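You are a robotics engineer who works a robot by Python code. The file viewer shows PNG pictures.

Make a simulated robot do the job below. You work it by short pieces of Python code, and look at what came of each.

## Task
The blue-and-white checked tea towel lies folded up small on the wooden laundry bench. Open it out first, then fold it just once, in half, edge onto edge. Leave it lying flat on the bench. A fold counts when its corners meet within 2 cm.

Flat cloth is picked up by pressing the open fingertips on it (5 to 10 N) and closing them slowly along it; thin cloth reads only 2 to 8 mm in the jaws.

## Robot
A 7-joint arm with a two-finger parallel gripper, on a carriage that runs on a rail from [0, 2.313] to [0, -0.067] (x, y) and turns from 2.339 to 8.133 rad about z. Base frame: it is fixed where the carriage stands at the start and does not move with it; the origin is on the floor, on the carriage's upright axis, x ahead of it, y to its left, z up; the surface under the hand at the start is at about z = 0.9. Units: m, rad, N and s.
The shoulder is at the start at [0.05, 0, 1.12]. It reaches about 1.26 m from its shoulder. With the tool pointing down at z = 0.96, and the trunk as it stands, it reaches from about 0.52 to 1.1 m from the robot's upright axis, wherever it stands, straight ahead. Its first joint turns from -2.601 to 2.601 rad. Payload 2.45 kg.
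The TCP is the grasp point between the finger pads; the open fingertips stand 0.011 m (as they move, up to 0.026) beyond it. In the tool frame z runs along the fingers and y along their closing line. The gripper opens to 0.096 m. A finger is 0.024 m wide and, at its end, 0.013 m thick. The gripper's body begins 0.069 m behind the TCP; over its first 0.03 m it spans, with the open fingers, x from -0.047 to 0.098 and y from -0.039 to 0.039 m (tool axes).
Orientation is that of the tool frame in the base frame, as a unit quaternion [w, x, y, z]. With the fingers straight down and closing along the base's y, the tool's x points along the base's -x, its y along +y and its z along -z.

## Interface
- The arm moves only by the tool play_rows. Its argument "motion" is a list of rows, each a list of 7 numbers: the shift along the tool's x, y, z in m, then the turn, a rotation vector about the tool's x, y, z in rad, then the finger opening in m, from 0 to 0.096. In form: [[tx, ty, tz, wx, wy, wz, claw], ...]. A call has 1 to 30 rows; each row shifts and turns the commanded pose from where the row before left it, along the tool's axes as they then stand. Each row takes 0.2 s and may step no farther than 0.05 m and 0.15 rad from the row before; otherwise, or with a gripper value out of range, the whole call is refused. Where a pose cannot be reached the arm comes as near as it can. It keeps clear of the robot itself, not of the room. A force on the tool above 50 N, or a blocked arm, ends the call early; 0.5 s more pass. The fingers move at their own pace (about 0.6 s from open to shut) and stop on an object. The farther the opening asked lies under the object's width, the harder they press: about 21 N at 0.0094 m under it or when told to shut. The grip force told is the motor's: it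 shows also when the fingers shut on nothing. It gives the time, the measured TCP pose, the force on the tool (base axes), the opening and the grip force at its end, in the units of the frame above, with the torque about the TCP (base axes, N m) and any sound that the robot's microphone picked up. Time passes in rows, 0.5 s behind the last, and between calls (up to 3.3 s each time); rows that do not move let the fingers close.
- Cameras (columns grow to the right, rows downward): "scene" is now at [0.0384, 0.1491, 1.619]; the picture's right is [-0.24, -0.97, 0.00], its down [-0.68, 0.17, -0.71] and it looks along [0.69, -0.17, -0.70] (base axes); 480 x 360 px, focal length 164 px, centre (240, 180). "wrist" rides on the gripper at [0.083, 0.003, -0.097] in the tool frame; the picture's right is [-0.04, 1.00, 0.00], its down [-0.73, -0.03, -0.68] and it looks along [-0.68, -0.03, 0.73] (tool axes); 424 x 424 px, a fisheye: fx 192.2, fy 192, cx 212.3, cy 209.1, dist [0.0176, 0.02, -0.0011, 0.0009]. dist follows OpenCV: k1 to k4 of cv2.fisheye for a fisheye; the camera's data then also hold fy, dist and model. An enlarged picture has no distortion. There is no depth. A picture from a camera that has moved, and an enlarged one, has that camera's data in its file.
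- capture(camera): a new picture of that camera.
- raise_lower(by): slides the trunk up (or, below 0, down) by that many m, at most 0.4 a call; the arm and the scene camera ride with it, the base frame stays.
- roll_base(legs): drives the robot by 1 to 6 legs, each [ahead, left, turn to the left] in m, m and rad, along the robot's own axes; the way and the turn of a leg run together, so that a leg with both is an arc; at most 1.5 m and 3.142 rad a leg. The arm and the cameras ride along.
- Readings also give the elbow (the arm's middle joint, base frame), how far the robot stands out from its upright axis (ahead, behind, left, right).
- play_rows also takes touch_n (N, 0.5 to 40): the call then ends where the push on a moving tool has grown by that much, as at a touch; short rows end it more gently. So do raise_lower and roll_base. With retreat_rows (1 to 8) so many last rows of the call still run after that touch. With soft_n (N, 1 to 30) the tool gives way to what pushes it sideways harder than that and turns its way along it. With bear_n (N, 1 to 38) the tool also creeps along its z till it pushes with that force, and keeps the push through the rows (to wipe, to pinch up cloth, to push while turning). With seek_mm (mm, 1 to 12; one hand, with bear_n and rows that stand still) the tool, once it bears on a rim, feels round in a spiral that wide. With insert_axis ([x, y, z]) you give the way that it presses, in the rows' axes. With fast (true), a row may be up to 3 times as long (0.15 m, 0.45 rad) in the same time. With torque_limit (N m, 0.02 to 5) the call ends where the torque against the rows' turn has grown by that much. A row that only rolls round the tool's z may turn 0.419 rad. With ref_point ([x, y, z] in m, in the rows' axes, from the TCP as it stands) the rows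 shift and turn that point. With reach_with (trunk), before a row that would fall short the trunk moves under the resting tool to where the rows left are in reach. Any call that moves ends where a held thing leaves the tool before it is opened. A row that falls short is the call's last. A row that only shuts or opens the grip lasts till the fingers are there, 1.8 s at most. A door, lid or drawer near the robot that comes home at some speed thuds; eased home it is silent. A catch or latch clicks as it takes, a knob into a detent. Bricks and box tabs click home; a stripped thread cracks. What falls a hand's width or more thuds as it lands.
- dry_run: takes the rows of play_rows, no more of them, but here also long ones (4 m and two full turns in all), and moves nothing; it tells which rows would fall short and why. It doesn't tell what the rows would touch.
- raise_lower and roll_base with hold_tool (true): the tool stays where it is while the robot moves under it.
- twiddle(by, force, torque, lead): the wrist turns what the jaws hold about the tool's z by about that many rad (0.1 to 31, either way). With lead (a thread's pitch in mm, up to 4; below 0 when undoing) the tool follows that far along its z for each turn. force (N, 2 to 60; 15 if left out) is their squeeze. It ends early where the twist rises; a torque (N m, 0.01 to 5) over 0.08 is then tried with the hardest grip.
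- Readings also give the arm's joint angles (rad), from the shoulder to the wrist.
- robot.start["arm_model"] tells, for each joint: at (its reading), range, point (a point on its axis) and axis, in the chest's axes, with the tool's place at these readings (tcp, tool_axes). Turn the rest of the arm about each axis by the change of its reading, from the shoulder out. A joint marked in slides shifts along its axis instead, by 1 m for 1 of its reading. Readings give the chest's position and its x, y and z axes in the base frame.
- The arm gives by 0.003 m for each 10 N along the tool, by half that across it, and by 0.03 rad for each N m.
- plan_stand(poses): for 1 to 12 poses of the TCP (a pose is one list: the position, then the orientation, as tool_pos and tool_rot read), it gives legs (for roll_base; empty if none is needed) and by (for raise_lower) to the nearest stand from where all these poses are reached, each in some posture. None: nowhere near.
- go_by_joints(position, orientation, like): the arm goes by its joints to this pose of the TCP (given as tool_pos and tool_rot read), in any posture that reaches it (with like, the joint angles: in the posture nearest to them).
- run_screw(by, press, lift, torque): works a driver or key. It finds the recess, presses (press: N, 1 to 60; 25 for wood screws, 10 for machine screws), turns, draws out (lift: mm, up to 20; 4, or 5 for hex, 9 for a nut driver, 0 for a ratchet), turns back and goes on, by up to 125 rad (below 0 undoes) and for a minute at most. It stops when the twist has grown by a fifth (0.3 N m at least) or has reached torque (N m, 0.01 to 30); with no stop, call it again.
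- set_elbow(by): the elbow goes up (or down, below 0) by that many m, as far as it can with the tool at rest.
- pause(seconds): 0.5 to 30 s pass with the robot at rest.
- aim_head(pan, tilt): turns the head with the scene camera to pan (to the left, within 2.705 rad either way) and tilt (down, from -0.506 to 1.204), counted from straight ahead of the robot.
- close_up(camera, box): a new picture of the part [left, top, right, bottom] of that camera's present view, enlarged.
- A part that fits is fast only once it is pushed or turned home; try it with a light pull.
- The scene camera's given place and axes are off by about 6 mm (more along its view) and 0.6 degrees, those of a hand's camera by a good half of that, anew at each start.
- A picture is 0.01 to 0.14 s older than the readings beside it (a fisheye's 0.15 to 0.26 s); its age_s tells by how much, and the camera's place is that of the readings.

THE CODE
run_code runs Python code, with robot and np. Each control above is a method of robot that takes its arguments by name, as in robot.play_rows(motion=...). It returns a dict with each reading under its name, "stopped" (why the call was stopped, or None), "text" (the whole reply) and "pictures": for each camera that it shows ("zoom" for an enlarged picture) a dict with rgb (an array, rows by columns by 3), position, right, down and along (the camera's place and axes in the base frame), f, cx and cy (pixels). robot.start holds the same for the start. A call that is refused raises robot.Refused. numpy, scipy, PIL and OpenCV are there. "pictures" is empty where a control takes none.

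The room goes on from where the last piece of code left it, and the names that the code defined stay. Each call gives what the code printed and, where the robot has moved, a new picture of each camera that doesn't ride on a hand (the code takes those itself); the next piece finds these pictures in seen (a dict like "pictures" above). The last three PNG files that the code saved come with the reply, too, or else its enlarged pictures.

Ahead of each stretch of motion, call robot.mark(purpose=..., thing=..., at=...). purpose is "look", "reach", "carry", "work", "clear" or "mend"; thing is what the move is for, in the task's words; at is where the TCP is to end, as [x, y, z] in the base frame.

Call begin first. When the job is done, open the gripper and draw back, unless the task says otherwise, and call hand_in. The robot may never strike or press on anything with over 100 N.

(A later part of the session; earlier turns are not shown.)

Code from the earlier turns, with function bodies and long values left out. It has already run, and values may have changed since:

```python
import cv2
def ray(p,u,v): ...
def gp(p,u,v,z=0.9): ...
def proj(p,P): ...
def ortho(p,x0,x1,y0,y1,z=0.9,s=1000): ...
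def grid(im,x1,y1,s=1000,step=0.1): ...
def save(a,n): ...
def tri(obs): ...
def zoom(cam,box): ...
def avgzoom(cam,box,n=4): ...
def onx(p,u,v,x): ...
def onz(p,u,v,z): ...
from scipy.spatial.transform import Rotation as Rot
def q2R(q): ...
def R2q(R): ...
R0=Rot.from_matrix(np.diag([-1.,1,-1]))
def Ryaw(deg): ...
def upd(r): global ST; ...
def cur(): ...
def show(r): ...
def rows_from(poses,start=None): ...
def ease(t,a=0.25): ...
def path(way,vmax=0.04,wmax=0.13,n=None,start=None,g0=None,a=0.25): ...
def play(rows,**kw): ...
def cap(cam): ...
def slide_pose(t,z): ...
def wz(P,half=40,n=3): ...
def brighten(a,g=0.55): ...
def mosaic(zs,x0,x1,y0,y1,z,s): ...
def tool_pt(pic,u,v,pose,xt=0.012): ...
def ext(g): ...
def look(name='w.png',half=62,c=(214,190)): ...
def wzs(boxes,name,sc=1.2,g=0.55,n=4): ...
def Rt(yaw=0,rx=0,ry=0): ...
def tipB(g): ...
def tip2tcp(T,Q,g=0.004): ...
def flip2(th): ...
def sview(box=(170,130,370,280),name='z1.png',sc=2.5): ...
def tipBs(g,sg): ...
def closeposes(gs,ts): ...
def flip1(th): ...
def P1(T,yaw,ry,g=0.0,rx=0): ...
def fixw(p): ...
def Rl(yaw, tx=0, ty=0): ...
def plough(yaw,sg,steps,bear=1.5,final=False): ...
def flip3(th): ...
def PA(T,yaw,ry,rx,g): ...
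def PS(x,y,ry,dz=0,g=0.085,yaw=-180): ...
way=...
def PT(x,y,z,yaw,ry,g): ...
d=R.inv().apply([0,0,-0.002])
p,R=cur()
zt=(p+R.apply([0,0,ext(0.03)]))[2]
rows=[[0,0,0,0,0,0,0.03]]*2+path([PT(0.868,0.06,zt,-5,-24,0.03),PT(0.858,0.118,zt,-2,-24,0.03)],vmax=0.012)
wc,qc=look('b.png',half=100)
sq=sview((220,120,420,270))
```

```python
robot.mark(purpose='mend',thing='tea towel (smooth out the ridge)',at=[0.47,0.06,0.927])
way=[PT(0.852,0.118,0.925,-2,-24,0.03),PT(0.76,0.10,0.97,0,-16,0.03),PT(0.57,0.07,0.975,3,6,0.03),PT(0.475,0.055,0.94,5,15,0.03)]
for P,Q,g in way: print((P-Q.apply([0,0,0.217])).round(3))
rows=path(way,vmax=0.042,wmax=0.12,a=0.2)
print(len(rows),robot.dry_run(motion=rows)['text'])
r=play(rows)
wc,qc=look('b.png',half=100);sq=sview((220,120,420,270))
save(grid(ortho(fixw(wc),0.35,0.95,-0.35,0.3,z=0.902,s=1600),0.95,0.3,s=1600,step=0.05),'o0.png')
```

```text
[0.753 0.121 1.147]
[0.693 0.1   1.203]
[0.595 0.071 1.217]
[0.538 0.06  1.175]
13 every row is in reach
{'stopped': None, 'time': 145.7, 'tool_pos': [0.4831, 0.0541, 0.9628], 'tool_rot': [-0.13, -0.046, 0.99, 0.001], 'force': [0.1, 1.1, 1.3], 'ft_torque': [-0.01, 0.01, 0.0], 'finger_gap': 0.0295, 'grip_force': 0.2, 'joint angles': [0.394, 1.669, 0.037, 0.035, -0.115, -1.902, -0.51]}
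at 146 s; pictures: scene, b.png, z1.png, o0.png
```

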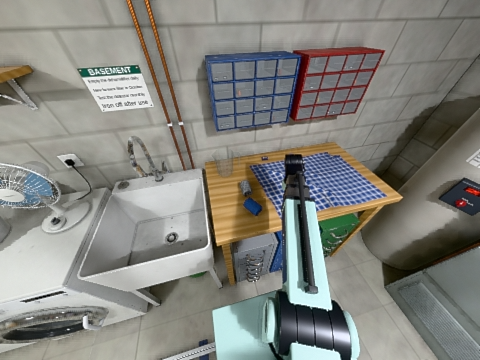

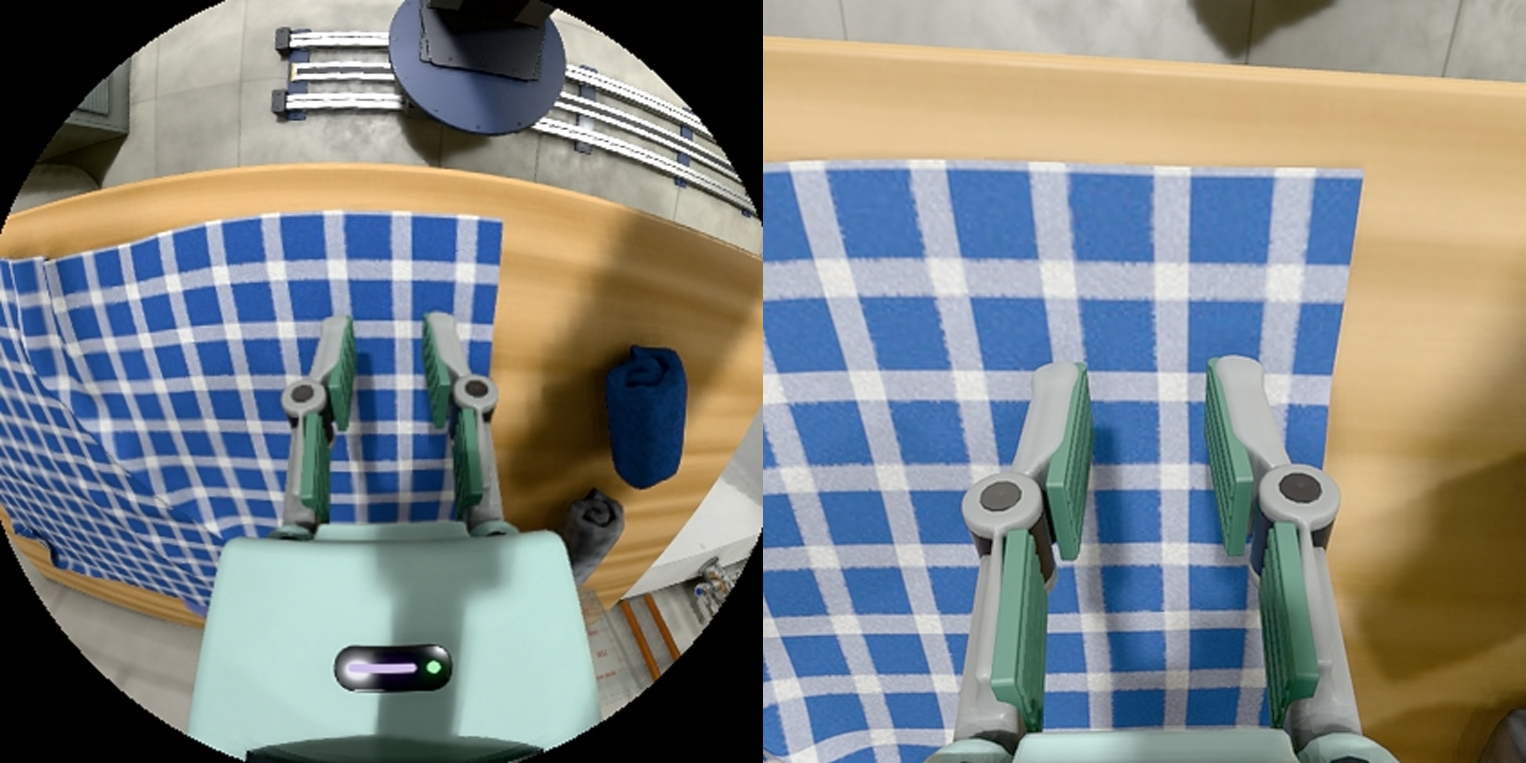

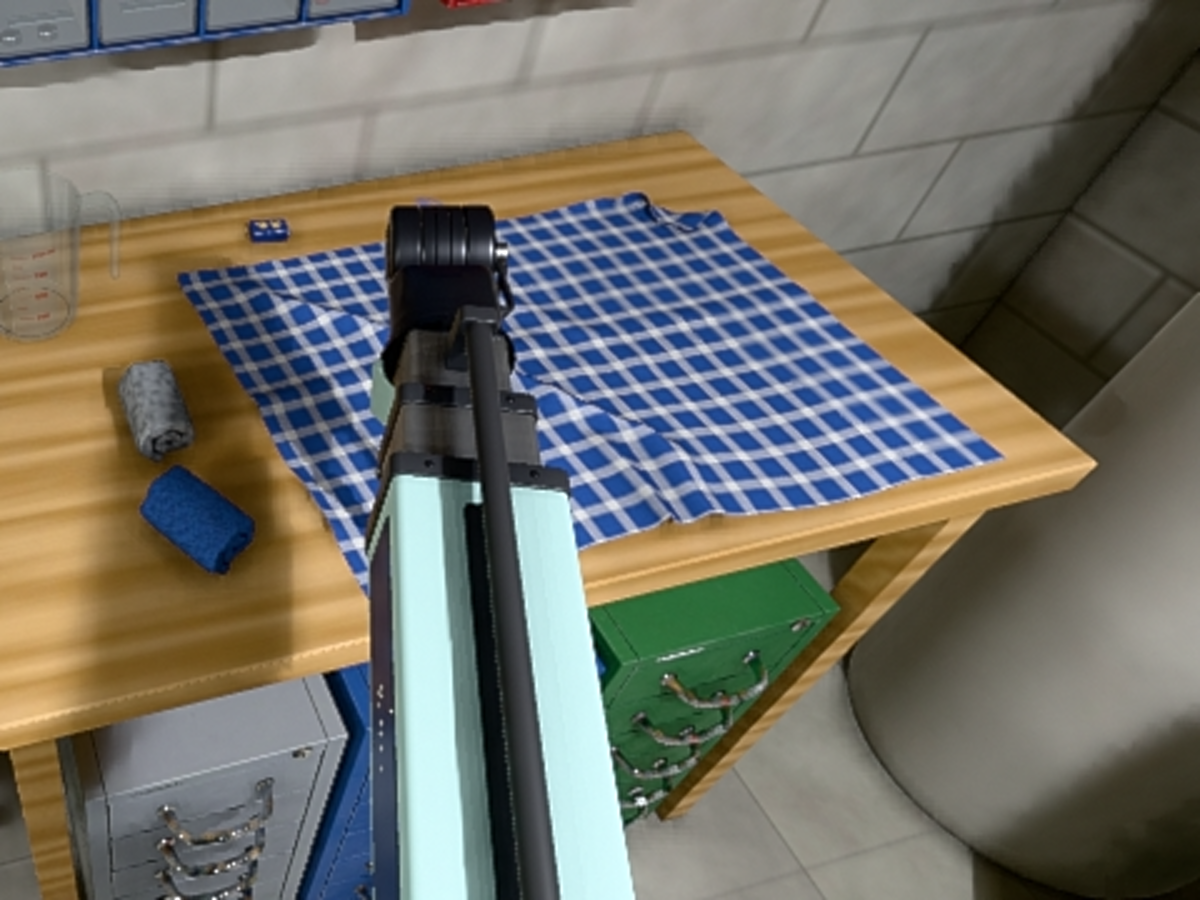

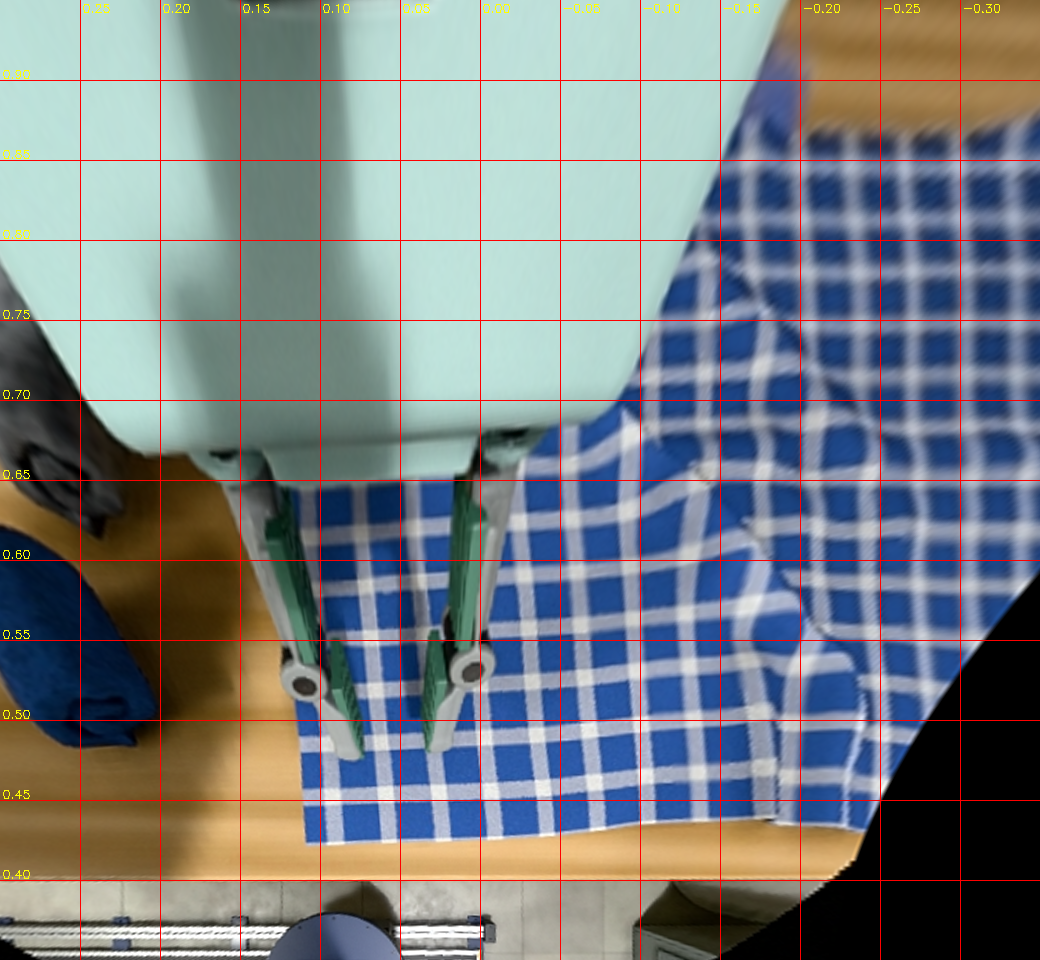

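```python
r=play(path([PT(0.47,0.072,0.912,4,13,0.03)],vmax=0.012,wmax=0.03))
p,R=cur();d=R.inv().apply([0,0,-0.002])
r=play([[*map(float,d),0,0,0,0.03]]*8,touch_n=2.5)
p,R=cur();zt=(p+R.apply([0,0,ext(0.03)]))[2];print(zt)
rows=[[0,0,0,0,0,0,0.03]]*2+path([PT(0.468,0.116,zt,0,13,0.03)],vmax=0.009)
print(robot.dry_run(motion=rows)['text'])
r=play(rows,bear_n=4)
wc,qc=look('b.png',half=100);sq=sview((220,120,420,270))
save(grid(ortho(sq,0.35,1.05,-0.65,0.3,z=0.903,s=1400),1.05,0.3,s=1400,step=0.05),'o1.png')
```

```text
{'stopped': None, 'time': 146.9, 'tool_pos': [0.4746, 0.0739, 0.9375], 'tool_rot': [-0.115, -0.033, 0.993, -0.005], 'force': [0.6, -0.3, 0.3], 'ft_torque': [-0.03, 0.01, 0.01], 'finger_gap': 0.0295, 'grip_force': 0.1, 'joint angles': [0.368, 1.627, 0.026, 0.023, -0.105, -1.834, -0.45]}
{'stopped': "stopped in row 6: the force on the tool changed by as much as was asked; the commanded pose now lies on the row's line, as far along as the tool got", 'time': 148.5, 'tool_pos': [0.4758, 0.0748, 0.929], 'tool_rot': [-0.115, -0.033, 0.993, -0.004], 'force': [0.8, 1.3, 1.6], 'ft_torque': [-0.03, -0.01, 0.0], 'finger_gap': 0.0295, 'grip_force': 0.1, 'joint angles': [0.367, 1.611, 0.026, 0.023, -0.101, -1.82, -0.445]}
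0.9037922223393792
every row is in reach
{'stopped': None, 'time': 150.8, 'tool_pos': [0.4722, 0.1143, 0.9291], 'tool_rot': [-0.115, -0.002, 0.993, -0.002], 'force': [0.0, -1.4, 2.4], 'ft_torque': [0.01, -0.04, 0.04], 'finger_gap': 0.0295, 'grip_force': 0.1, 'joint angles': [0.297, 1.611, 0.017, 0.016, -0.075, -1.829, -0.311]}
at 151 s; pictures: scene, b.png, z1.png, o1.png
```

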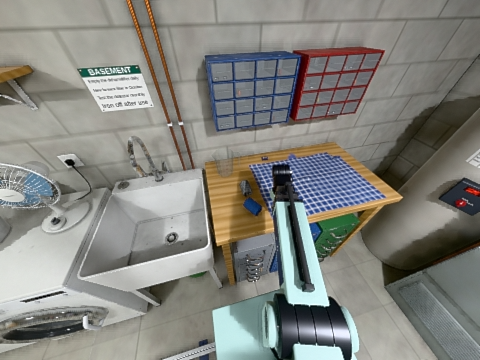

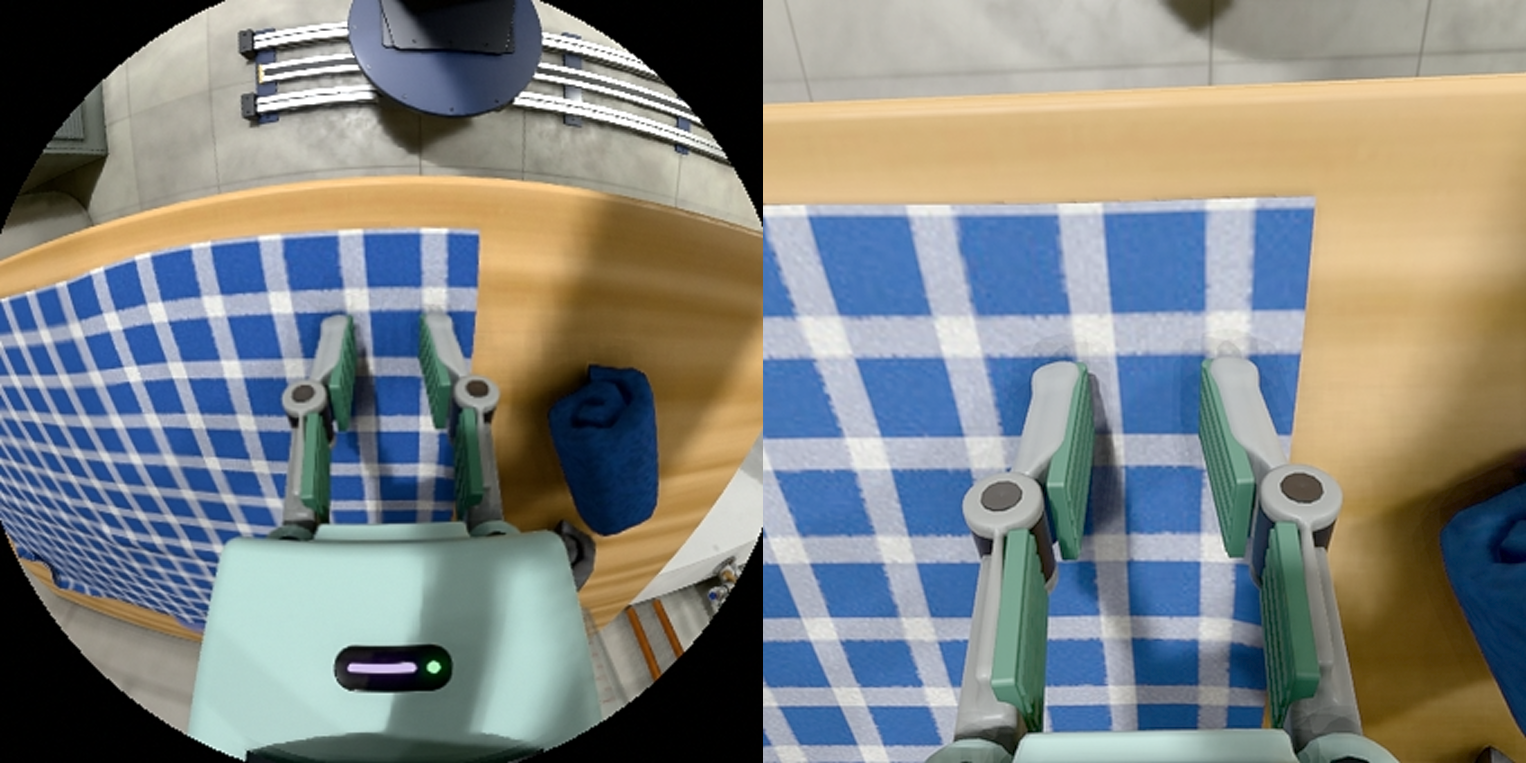

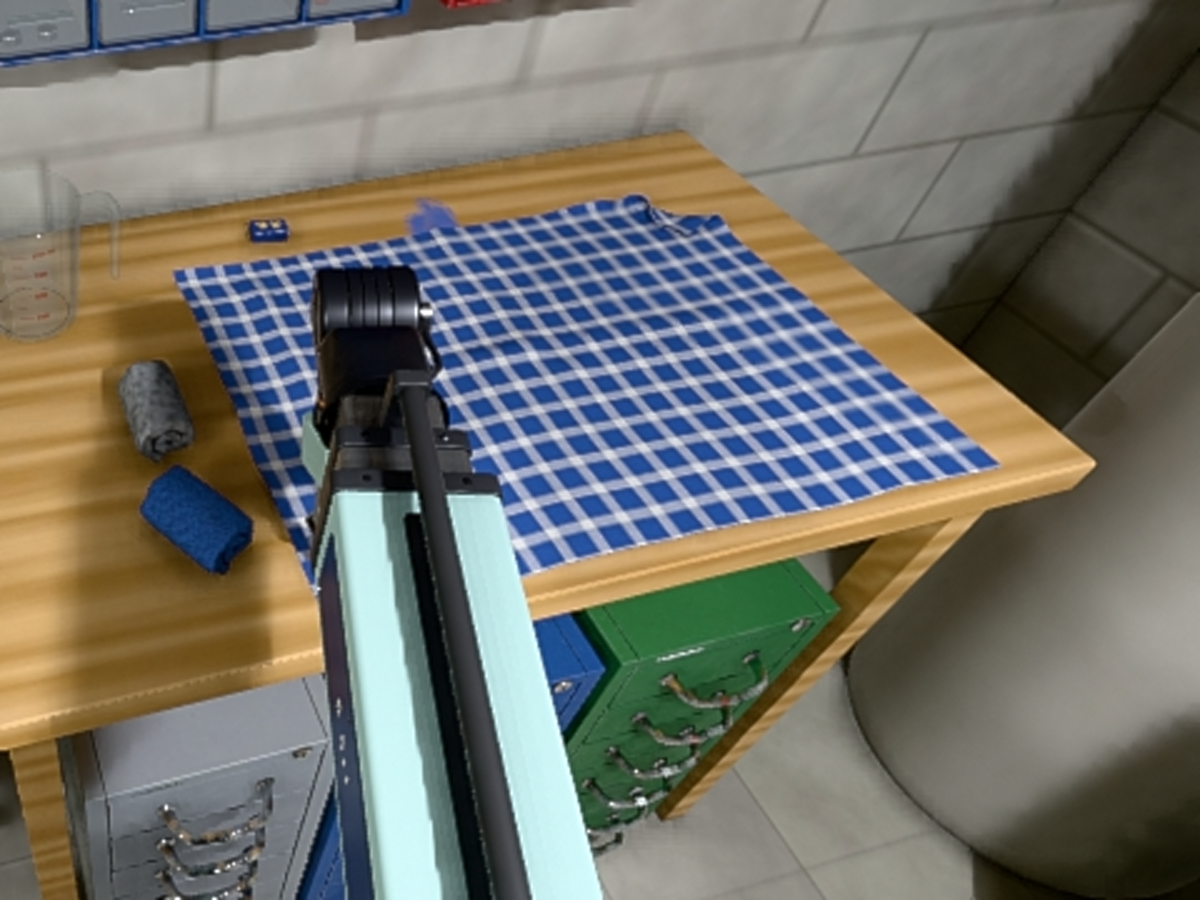

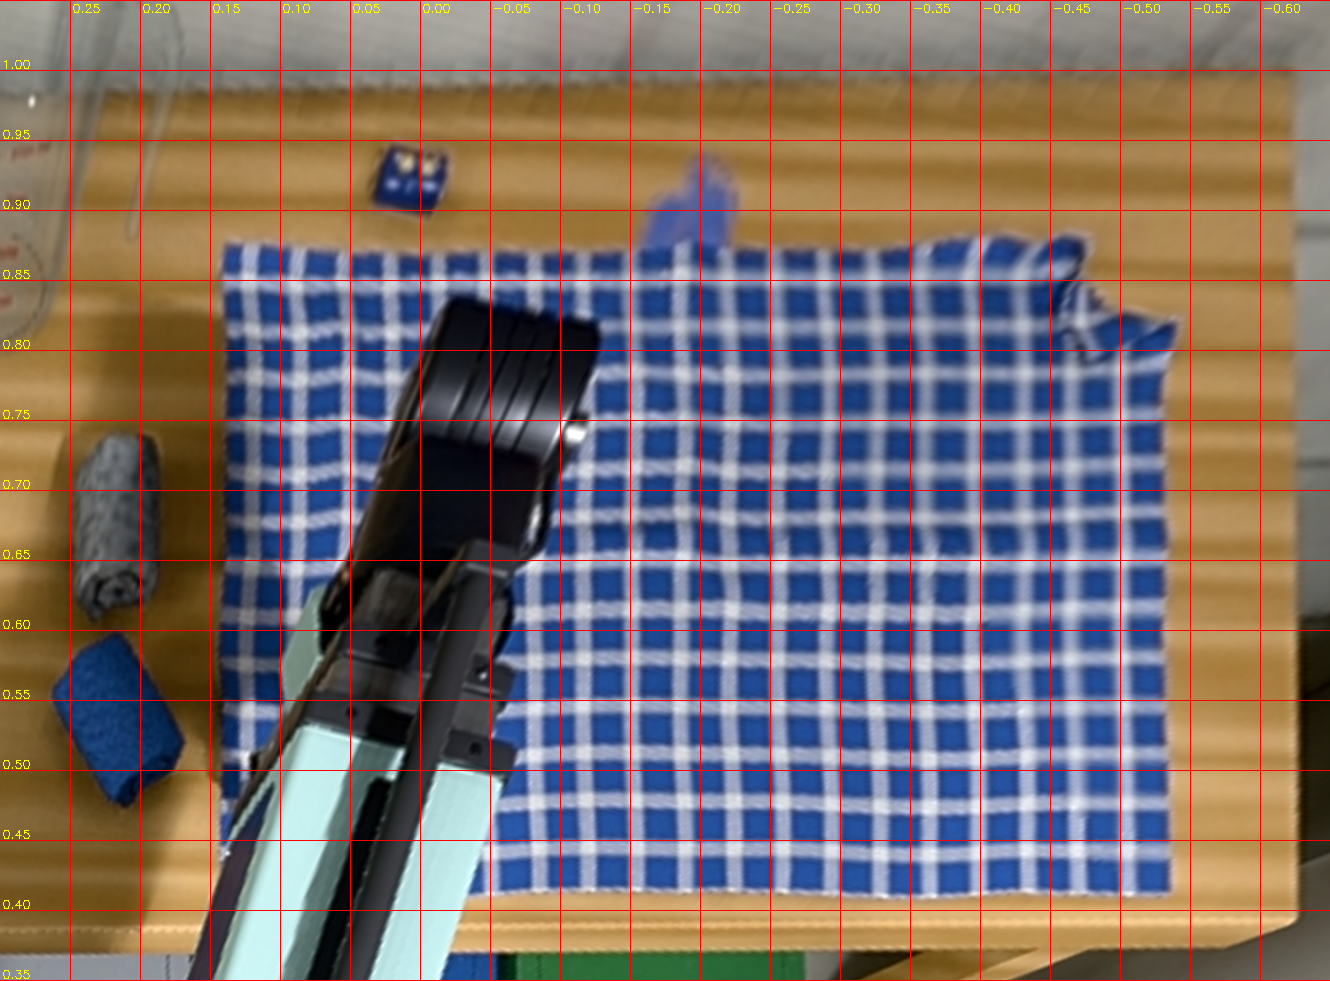

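```python
robot.mark(purpose='mend',thing='turned-in far right corner of the tea towel',at=[0.79,-0.45,0.93])
way=[PT(0.472,0.114,0.925,0,13,0.03),PT(0.54,0.05,0.965,10,5,0.025),PT(0.64,-0.04,0.98,30,0,0.02)]
rows=path(way,vmax=0.04,wmax=0.14,a=0.2)
print(len(rows),robot.dry_run(motion=rows)['text'])
r=play(rows)
r=upd(robot.roll_base(legs=[[0,-0.29,0]]));show(r);print(r['robot x, y, heading'])
Q=Rt(55,0,-10)
rows=path([(np.array([0.765,-0.44,0.975]),Q,0.02)],vmax=0.035,wmax=0.14)
r=play(rows)
wc,qc=look('b.png',half=100)
save(grid(ortho(fixw(wc),0.7,0.98,-0.6,-0.3,z=0.905,s=3000),0.98,-0.3,s=3000,step=0.02),'o0.png')
qz=wz((0.84,-0.46,0.91),55);save(brighten(cv2.resize(qz['rgb'],None,fx=2.2,fy=2.2,interpolation=cv2.INTER_CUBIC),0.65),'a.png')
```

```text
8 every row is in reach
{'stopped': None, 'time': 153.2, 'tool_pos': [0.6391, -0.0426, 1.006], 'tool_rot': [0.001, -0.257, 0.966, 0.0], 'force': [-0.6, 0.5, 0.2], 'ft_torque': [0.03, 0.04, 0.02], 'finger_gap': 0.0195, 'grip_force': 0.0, 'joint angles': [0.473, 1.723, 0.106, 0.103, 0.0, -1.721, -0.993]}
{'stopped': None, 'time': 155.3, 'tool_pos': [0.6383, -0.3306, 1.0049], 'tool_rot': [0.001, -0.254, 0.967, -0.001], 'force': [0.0, -0.4, 0.8], 'ft_torque': [0.04, -0.04, -0.02], 'finger_gap': 0.0195, 'grip_force': 0.1, 'joint angles': [0.473, 1.724, 0.105, 0.103, 0.002, -1.723, -0.993]}
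[-0.0022, -0.0259, -0.003]
{'stopped': None, 'time': 157.3, 'tool_pos': [0.7638, -0.4405, 0.9759], 'tool_rot': [0.078, -0.461, 0.883, -0.04], 'force': [-0.3, -0.5, 0.2], 'ft_torque': [-0.02, -0.01, -0.05], 'finger_gap': 0.0195, 'grip_force': 0.1, 'joint angles': [0.543, 1.658, 0.169, 0.168, 0.091, -1.51, -1.51]}
at 157 s; pictures: scene, b.png, o0.png, a.png
```

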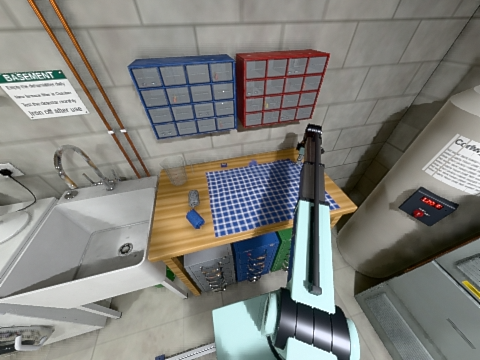

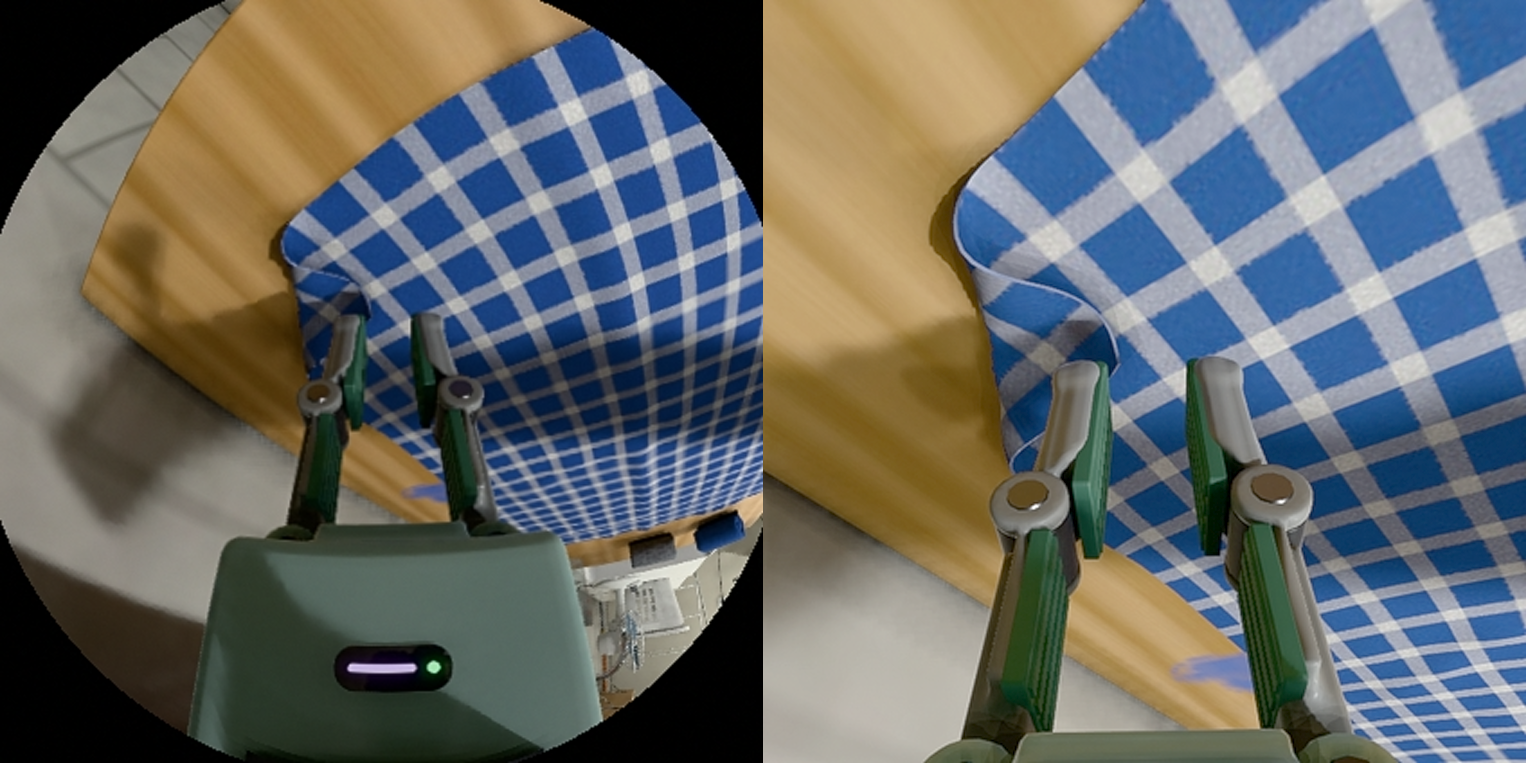

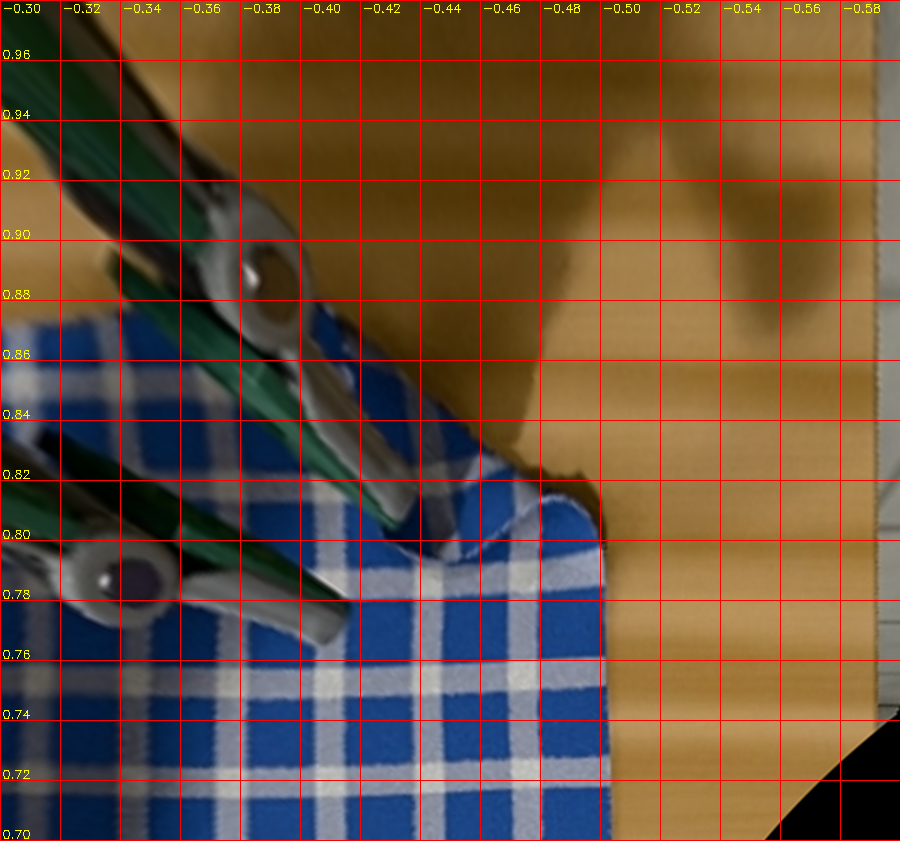

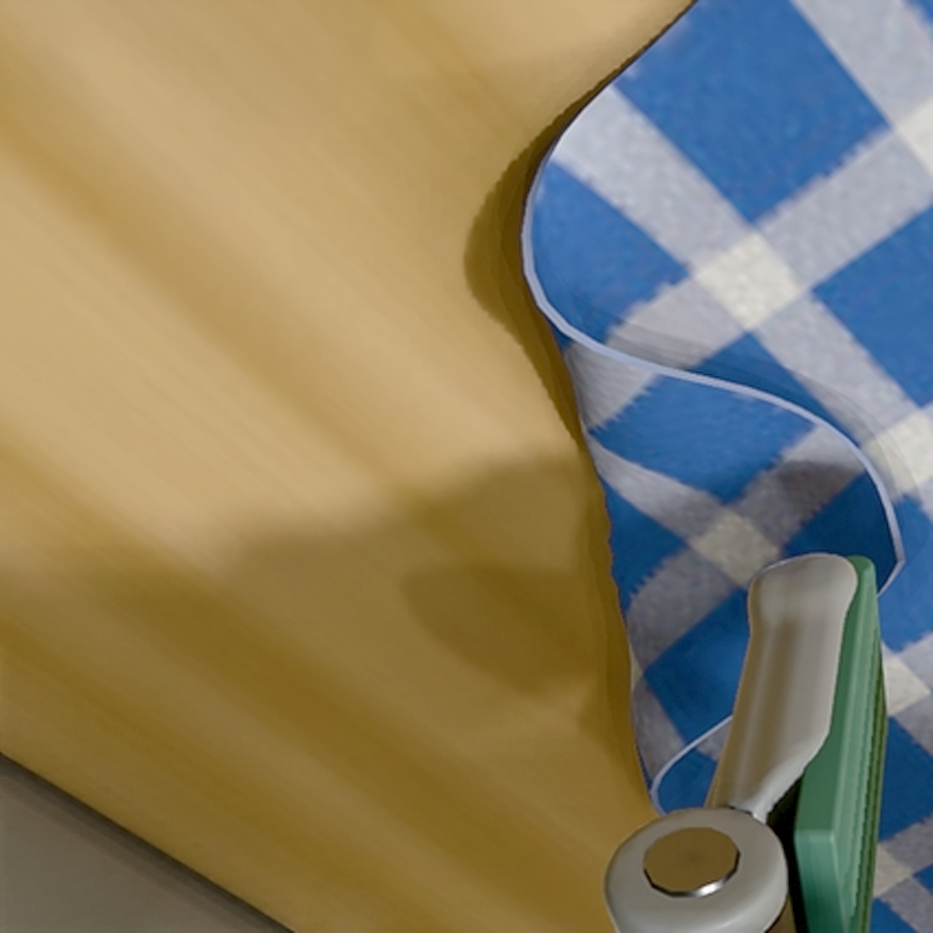

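```python
yaw=53
def Qc(t): return Ryaw(yaw)*Rot.from_euler('y',-12,degrees=True)*Rot.from_euler('x',t,degrees=True)
Q=Qc(10);print(Q.as_matrix().round(2))
pin=np.array([0.775,-0.4186,0.914])
P=pin-Q.apply(tipBs(0.004,1));print('wrist',P-Q.apply([0,0,0.217]),'outer tip',P+Q.apply(tipBs(0.004,-1)))
P9=pin-[0,0,0.011]-Qc(1.8).apply(tipBs(0.096,1));print('wrist end',P9-Qc(1.8).apply([0,0,0.217]),'outer',P9+Qc(1.8).apply(tipBs(0.096,-1)))
```

```text
[[-0.59 -0.76  0.26]
 [-0.78  0.62  0.06]
 [-0.21 -0.17 -0.96]]
wrist [ 0.71644465 -0.43655821  1.14726288] outer tip [ 0.7841773  -0.42605807  0.91603824]
wrist end [ 0.78206255 -0.48368753  1.12755604] outer [ 0.85760836 -0.4817003   0.90619533]
at 157 s; pictures: none, as the robot has not moved
```

```python
r=play(path([(P,Q,0.004)],vmax=0.012,wmax=0.06))
p,R=cur();d=R.inv().apply([0,0,-0.002])
r=play([[*map(float,d),0,0,0,0.004]]*9,touch_n=2)
wc,qc=look('b.png',half=60)
```

```text
{'stopped': None, 'time': 159.0, 'tool_pos': [0.7729, -0.4252, 0.9365], 'tool_rot': [0.131, -0.433, 0.891, -0.03], 'force': [-0.5, -0.3, 0.2], 'ft_torque': [-0.01, -0.03, -0.01], 'finger_gap': 0.0038, 'grip_force': 0.0, 'joint angles': [0.546, 1.604, 0.162, 0.161, 0.192, -1.414, -1.47]}
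{'stopped': "stopped in row 6: the force on the tool changed by as much as was asked; the commanded pose now lies on the row's line, as far along as the tool got", 'time': 160.8, 'tool_pos': [0.7742, -0.4252, 0.9284], 'tool_rot': [0.131, -0.433, 0.891, -0.03], 'force': [-0.7, 0.6, 0.7], 'ft_torque': [0.01, 0.0, -0.01], 'finger_gap': 0.0038, 'grip_force': 0.0, 'joint angles': [0.546, 1.593, 0.164, 0.162, 0.192, -1.403, -1.47]}
at 161 s; pictures: scene, b.png
```

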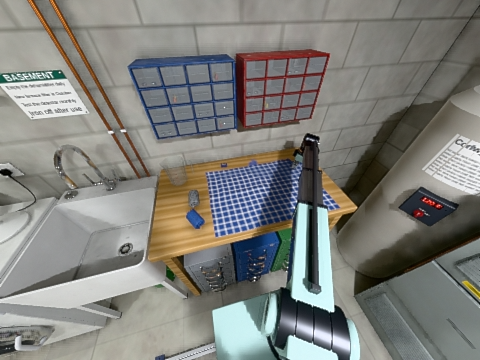

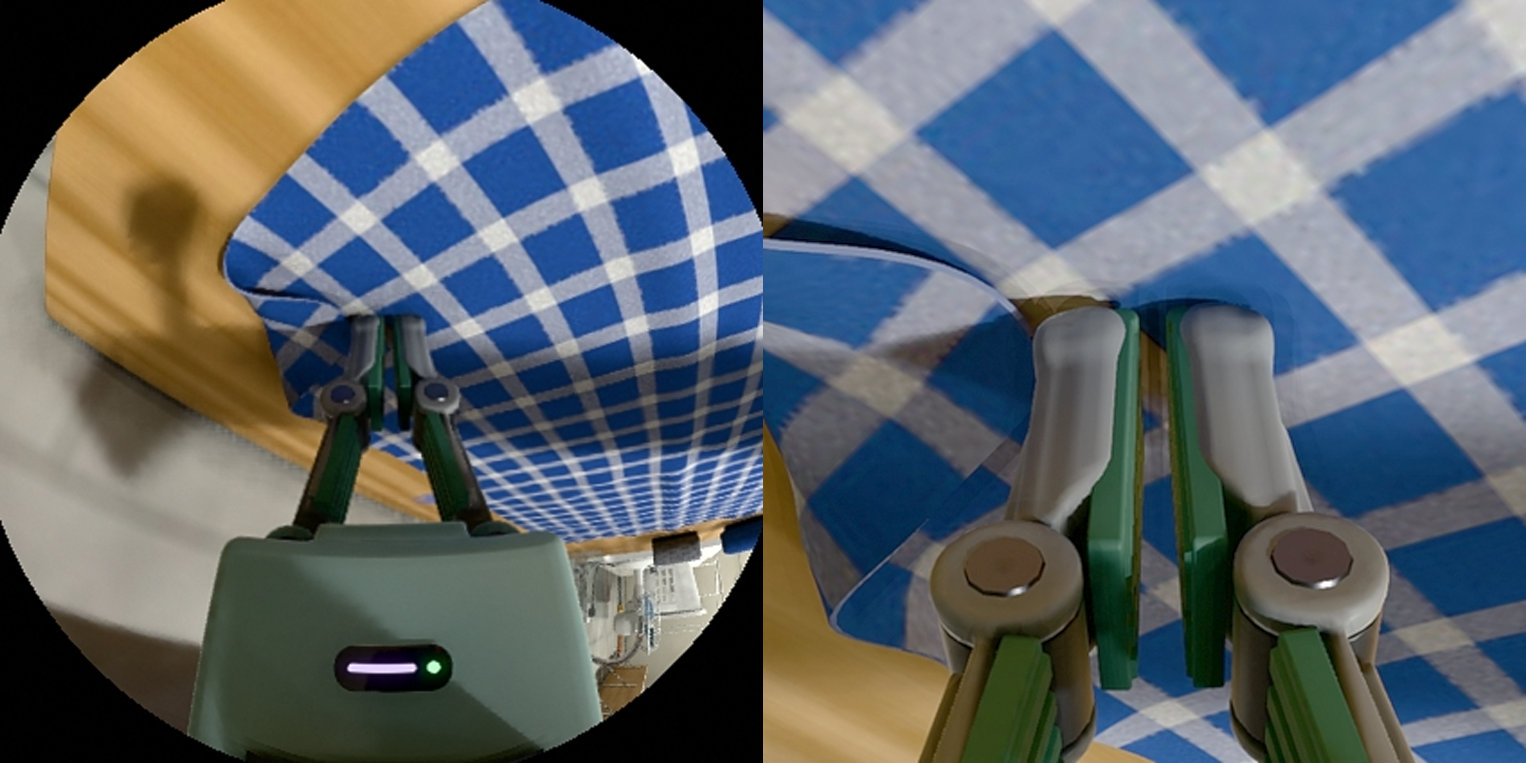

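```python
p,R=cur();B0=p+R.apply(tipBs(0.004,1))
def openrows(gs,h):
    out=[]
    for g in gs:
        t=min(10,np.degrees(np.arcsin(h/(g+0.008))));Q=Qc(t);out.append((B0-Q.apply(tipBs(g,1)),Q,g))
    return rows_from(out)
r=play(openrows([0.004,0.004,0.009,0.015,0.021,0.027,0.033,0.039,0.045,0.045],0.003),bear_n=3)
wc,qc=look('b.png',half=80)
```

```text
{'stopped': None, 'time': 163.1, 'tool_pos': [0.7917, -0.4381, 0.9276], 'tool_rot': [0.105, -0.439, 0.892, 0.021], 'force': [0.6, 0.0, 2.0], 'ft_torque': [-0.01, 0.03, 0.02], 'finger_gap': 0.0453, 'grip_force': 0.4, 'joint angles': [0.552, 1.595, 0.187, 0.185, 0.202, -1.518, -1.475]}
at 163 s; pictures: scene, b.png
```

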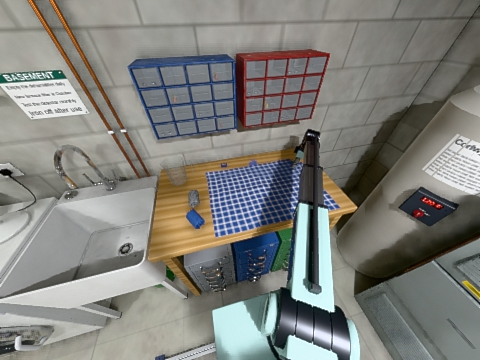

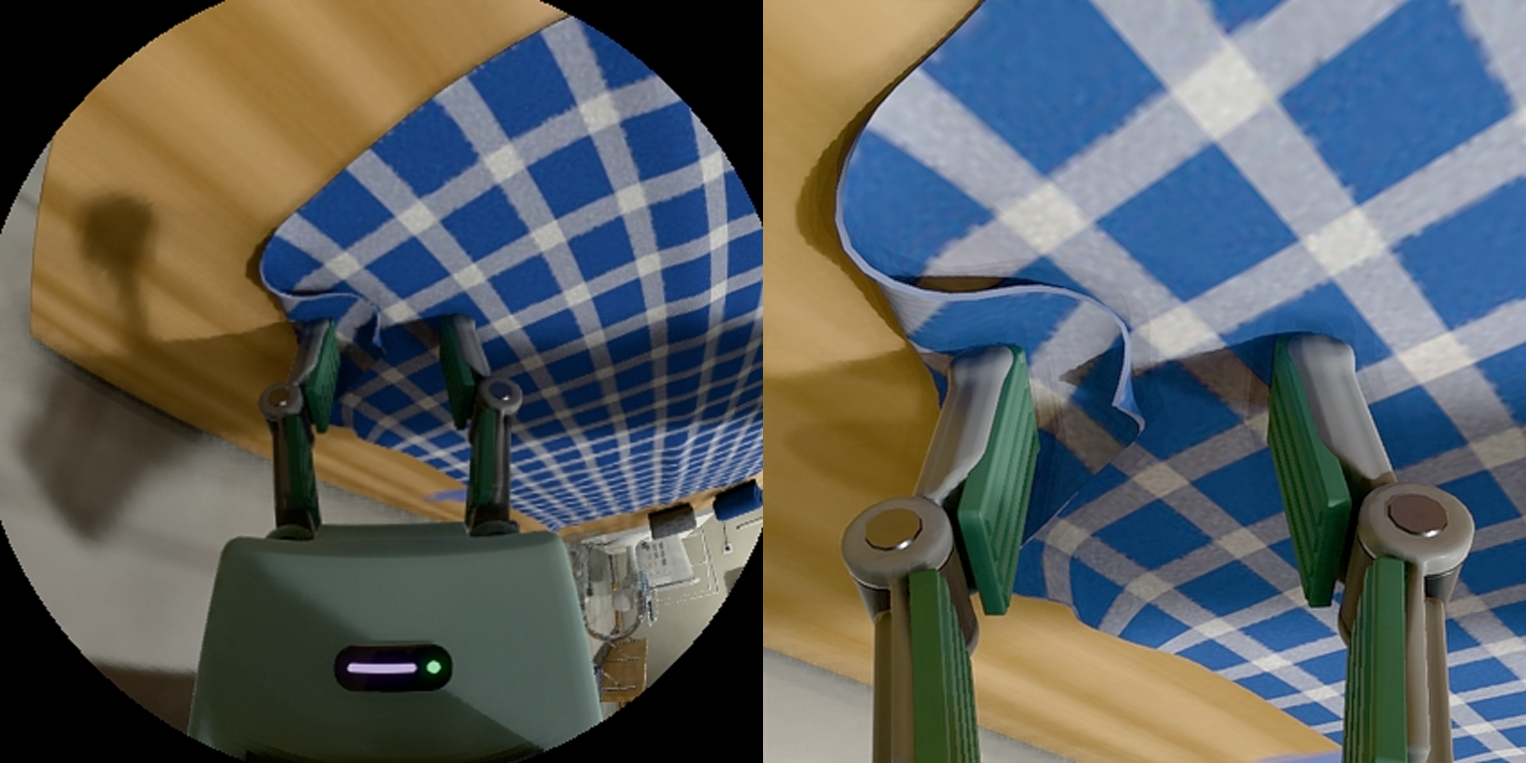

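```python
p,R=cur()
Q=Qc(1)
rows=rows_from([(p+[0,0,0.003],R,0.045),(p+[0,0,0.005],Q,0.038),(p+[0,0,0.005],Q,0.028),(p+[0,0,0.0045],Q,0.018),(p+[0,0,0.0035],Q,0.009),(p+[0,0,0.003],Q,0.0),(p+[0,0,0.003],Q,0.0)])
r=play(rows)
wc,qc=look('b.png',half=60)
```

```text
{'stopped': None, 'time': 165.5, 'tool_pos': [0.7931, -0.4385, 0.9317], 'tool_rot': [0.1, -0.446, 0.889, 0.037], 'force': [-0.3, 0.7, 0.8], 'ft_torque': [0.01, 0.0, 0.01], 'finger_gap': 0.0014, 'grip_force': 21.1, 'joint angles': [0.553, 1.599, 0.19, 0.188, 0.211, -1.557, -1.485]}
at 166 s; pictures: scene, b.png
```

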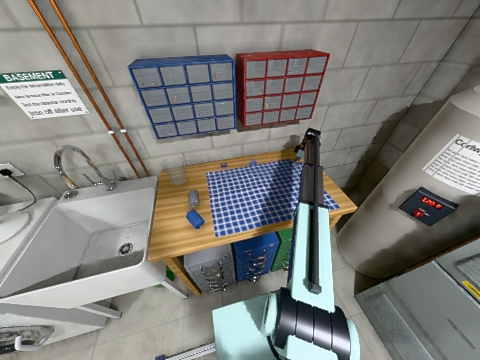

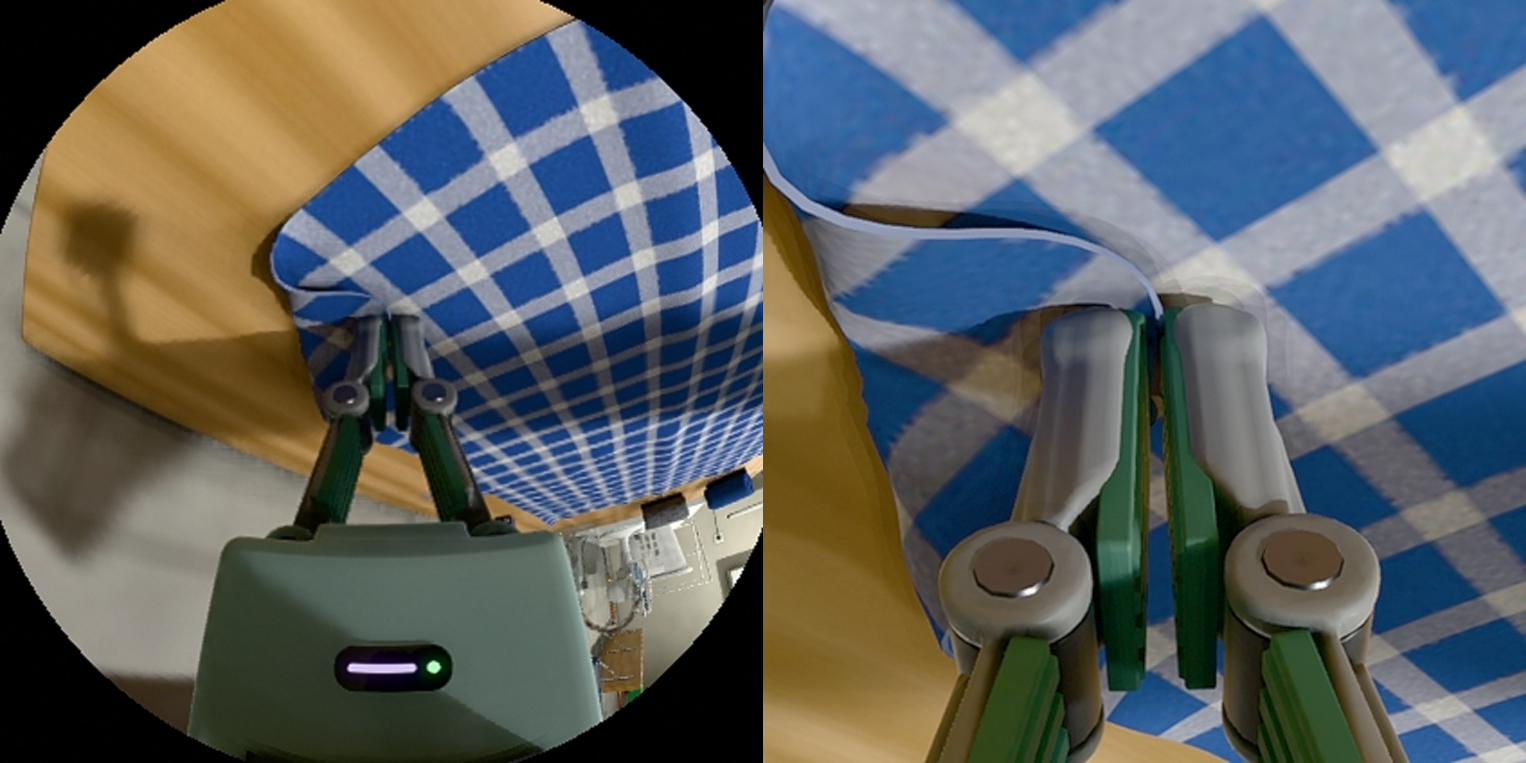

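```python
def Qd(lean,t=0): return Ryaw(53)*Rot.from_euler('y',-lean,degrees=True)*Rot.from_euler('x',t,degrees=True)
def PD(T,Q,g): return (np.asarray(T)-Q.apply([0,0,0.024]),Q,g)
way=[PD((0.806,-0.441,0.921),Qd(20,3),0),PD((0.835,-0.466,0.927),Qd(28,4),0),PD((0.868,-0.495,0.911),Qd(30,3),0)]
for P,Q,g in way: print((P-Q.apply([0,0,0.217])).round(3),'cam',(P+Q.apply([0.098,0,-0.08])).round(3))
rows=path(way,vmax=0.011,wmax=0.06,g0=0.0)
print(len(rows),robot.dry_run(motion=rows)['text'])
r=play(rows)
wc,qc=look('a.png',half=80)
robot.mark(purpose='clear',thing='tea towel',at=[0.76,-0.47,1.0])
r=play([[0,0,0,0,0,0,0.015],[0,-0.003,-0.004,0,0,0,0.03],[0,-0.004,-0.012,0,0,0,0.04]])
wc,qc=look('b.png',half=80)
```

```text
[ 0.746 -0.499  1.147] cam [ 0.725 -0.54   0.985]
[ 0.754 -0.546  1.139] cam [ 0.748 -0.57   0.973]
[ 0.786 -0.584  1.119] cam [ 0.781 -0.601  0.952]
14 every row is in reach
{'stopped': None, 'time': 168.9, 'tool_pos': [0.8596, -0.5034, 0.9321], 'tool_rot': [0.24, -0.424, 0.868, 0.094], 'force': [-0.1, -0.8, 0.2], 'ft_torque': [-0.01, -0.01, 0.01], 'finger_gap': 0.0014, 'grip_force': 20.9, 'joint angles': [0.641, 1.571, 0.232, 0.23, 0.518, -1.522, -1.567]}
{'stopped': None, 'time': 170.5, 'tool_pos': [0.8597, -0.5137, 0.9456], 'tool_rot': [0.24, -0.424, 0.868, 0.094], 'force': [0.5, -0.2, 0.9], 'ft_torque': [-0.01, -0.01, -0.02], 'finger_gap': 0.0397, 'grip_force': 0.1, 'joint angles': [0.649, 1.585, 0.236, 0.234, 0.518, -1.541, -1.567]}
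at 171 s; pictures: scene, a.png, b.png
```

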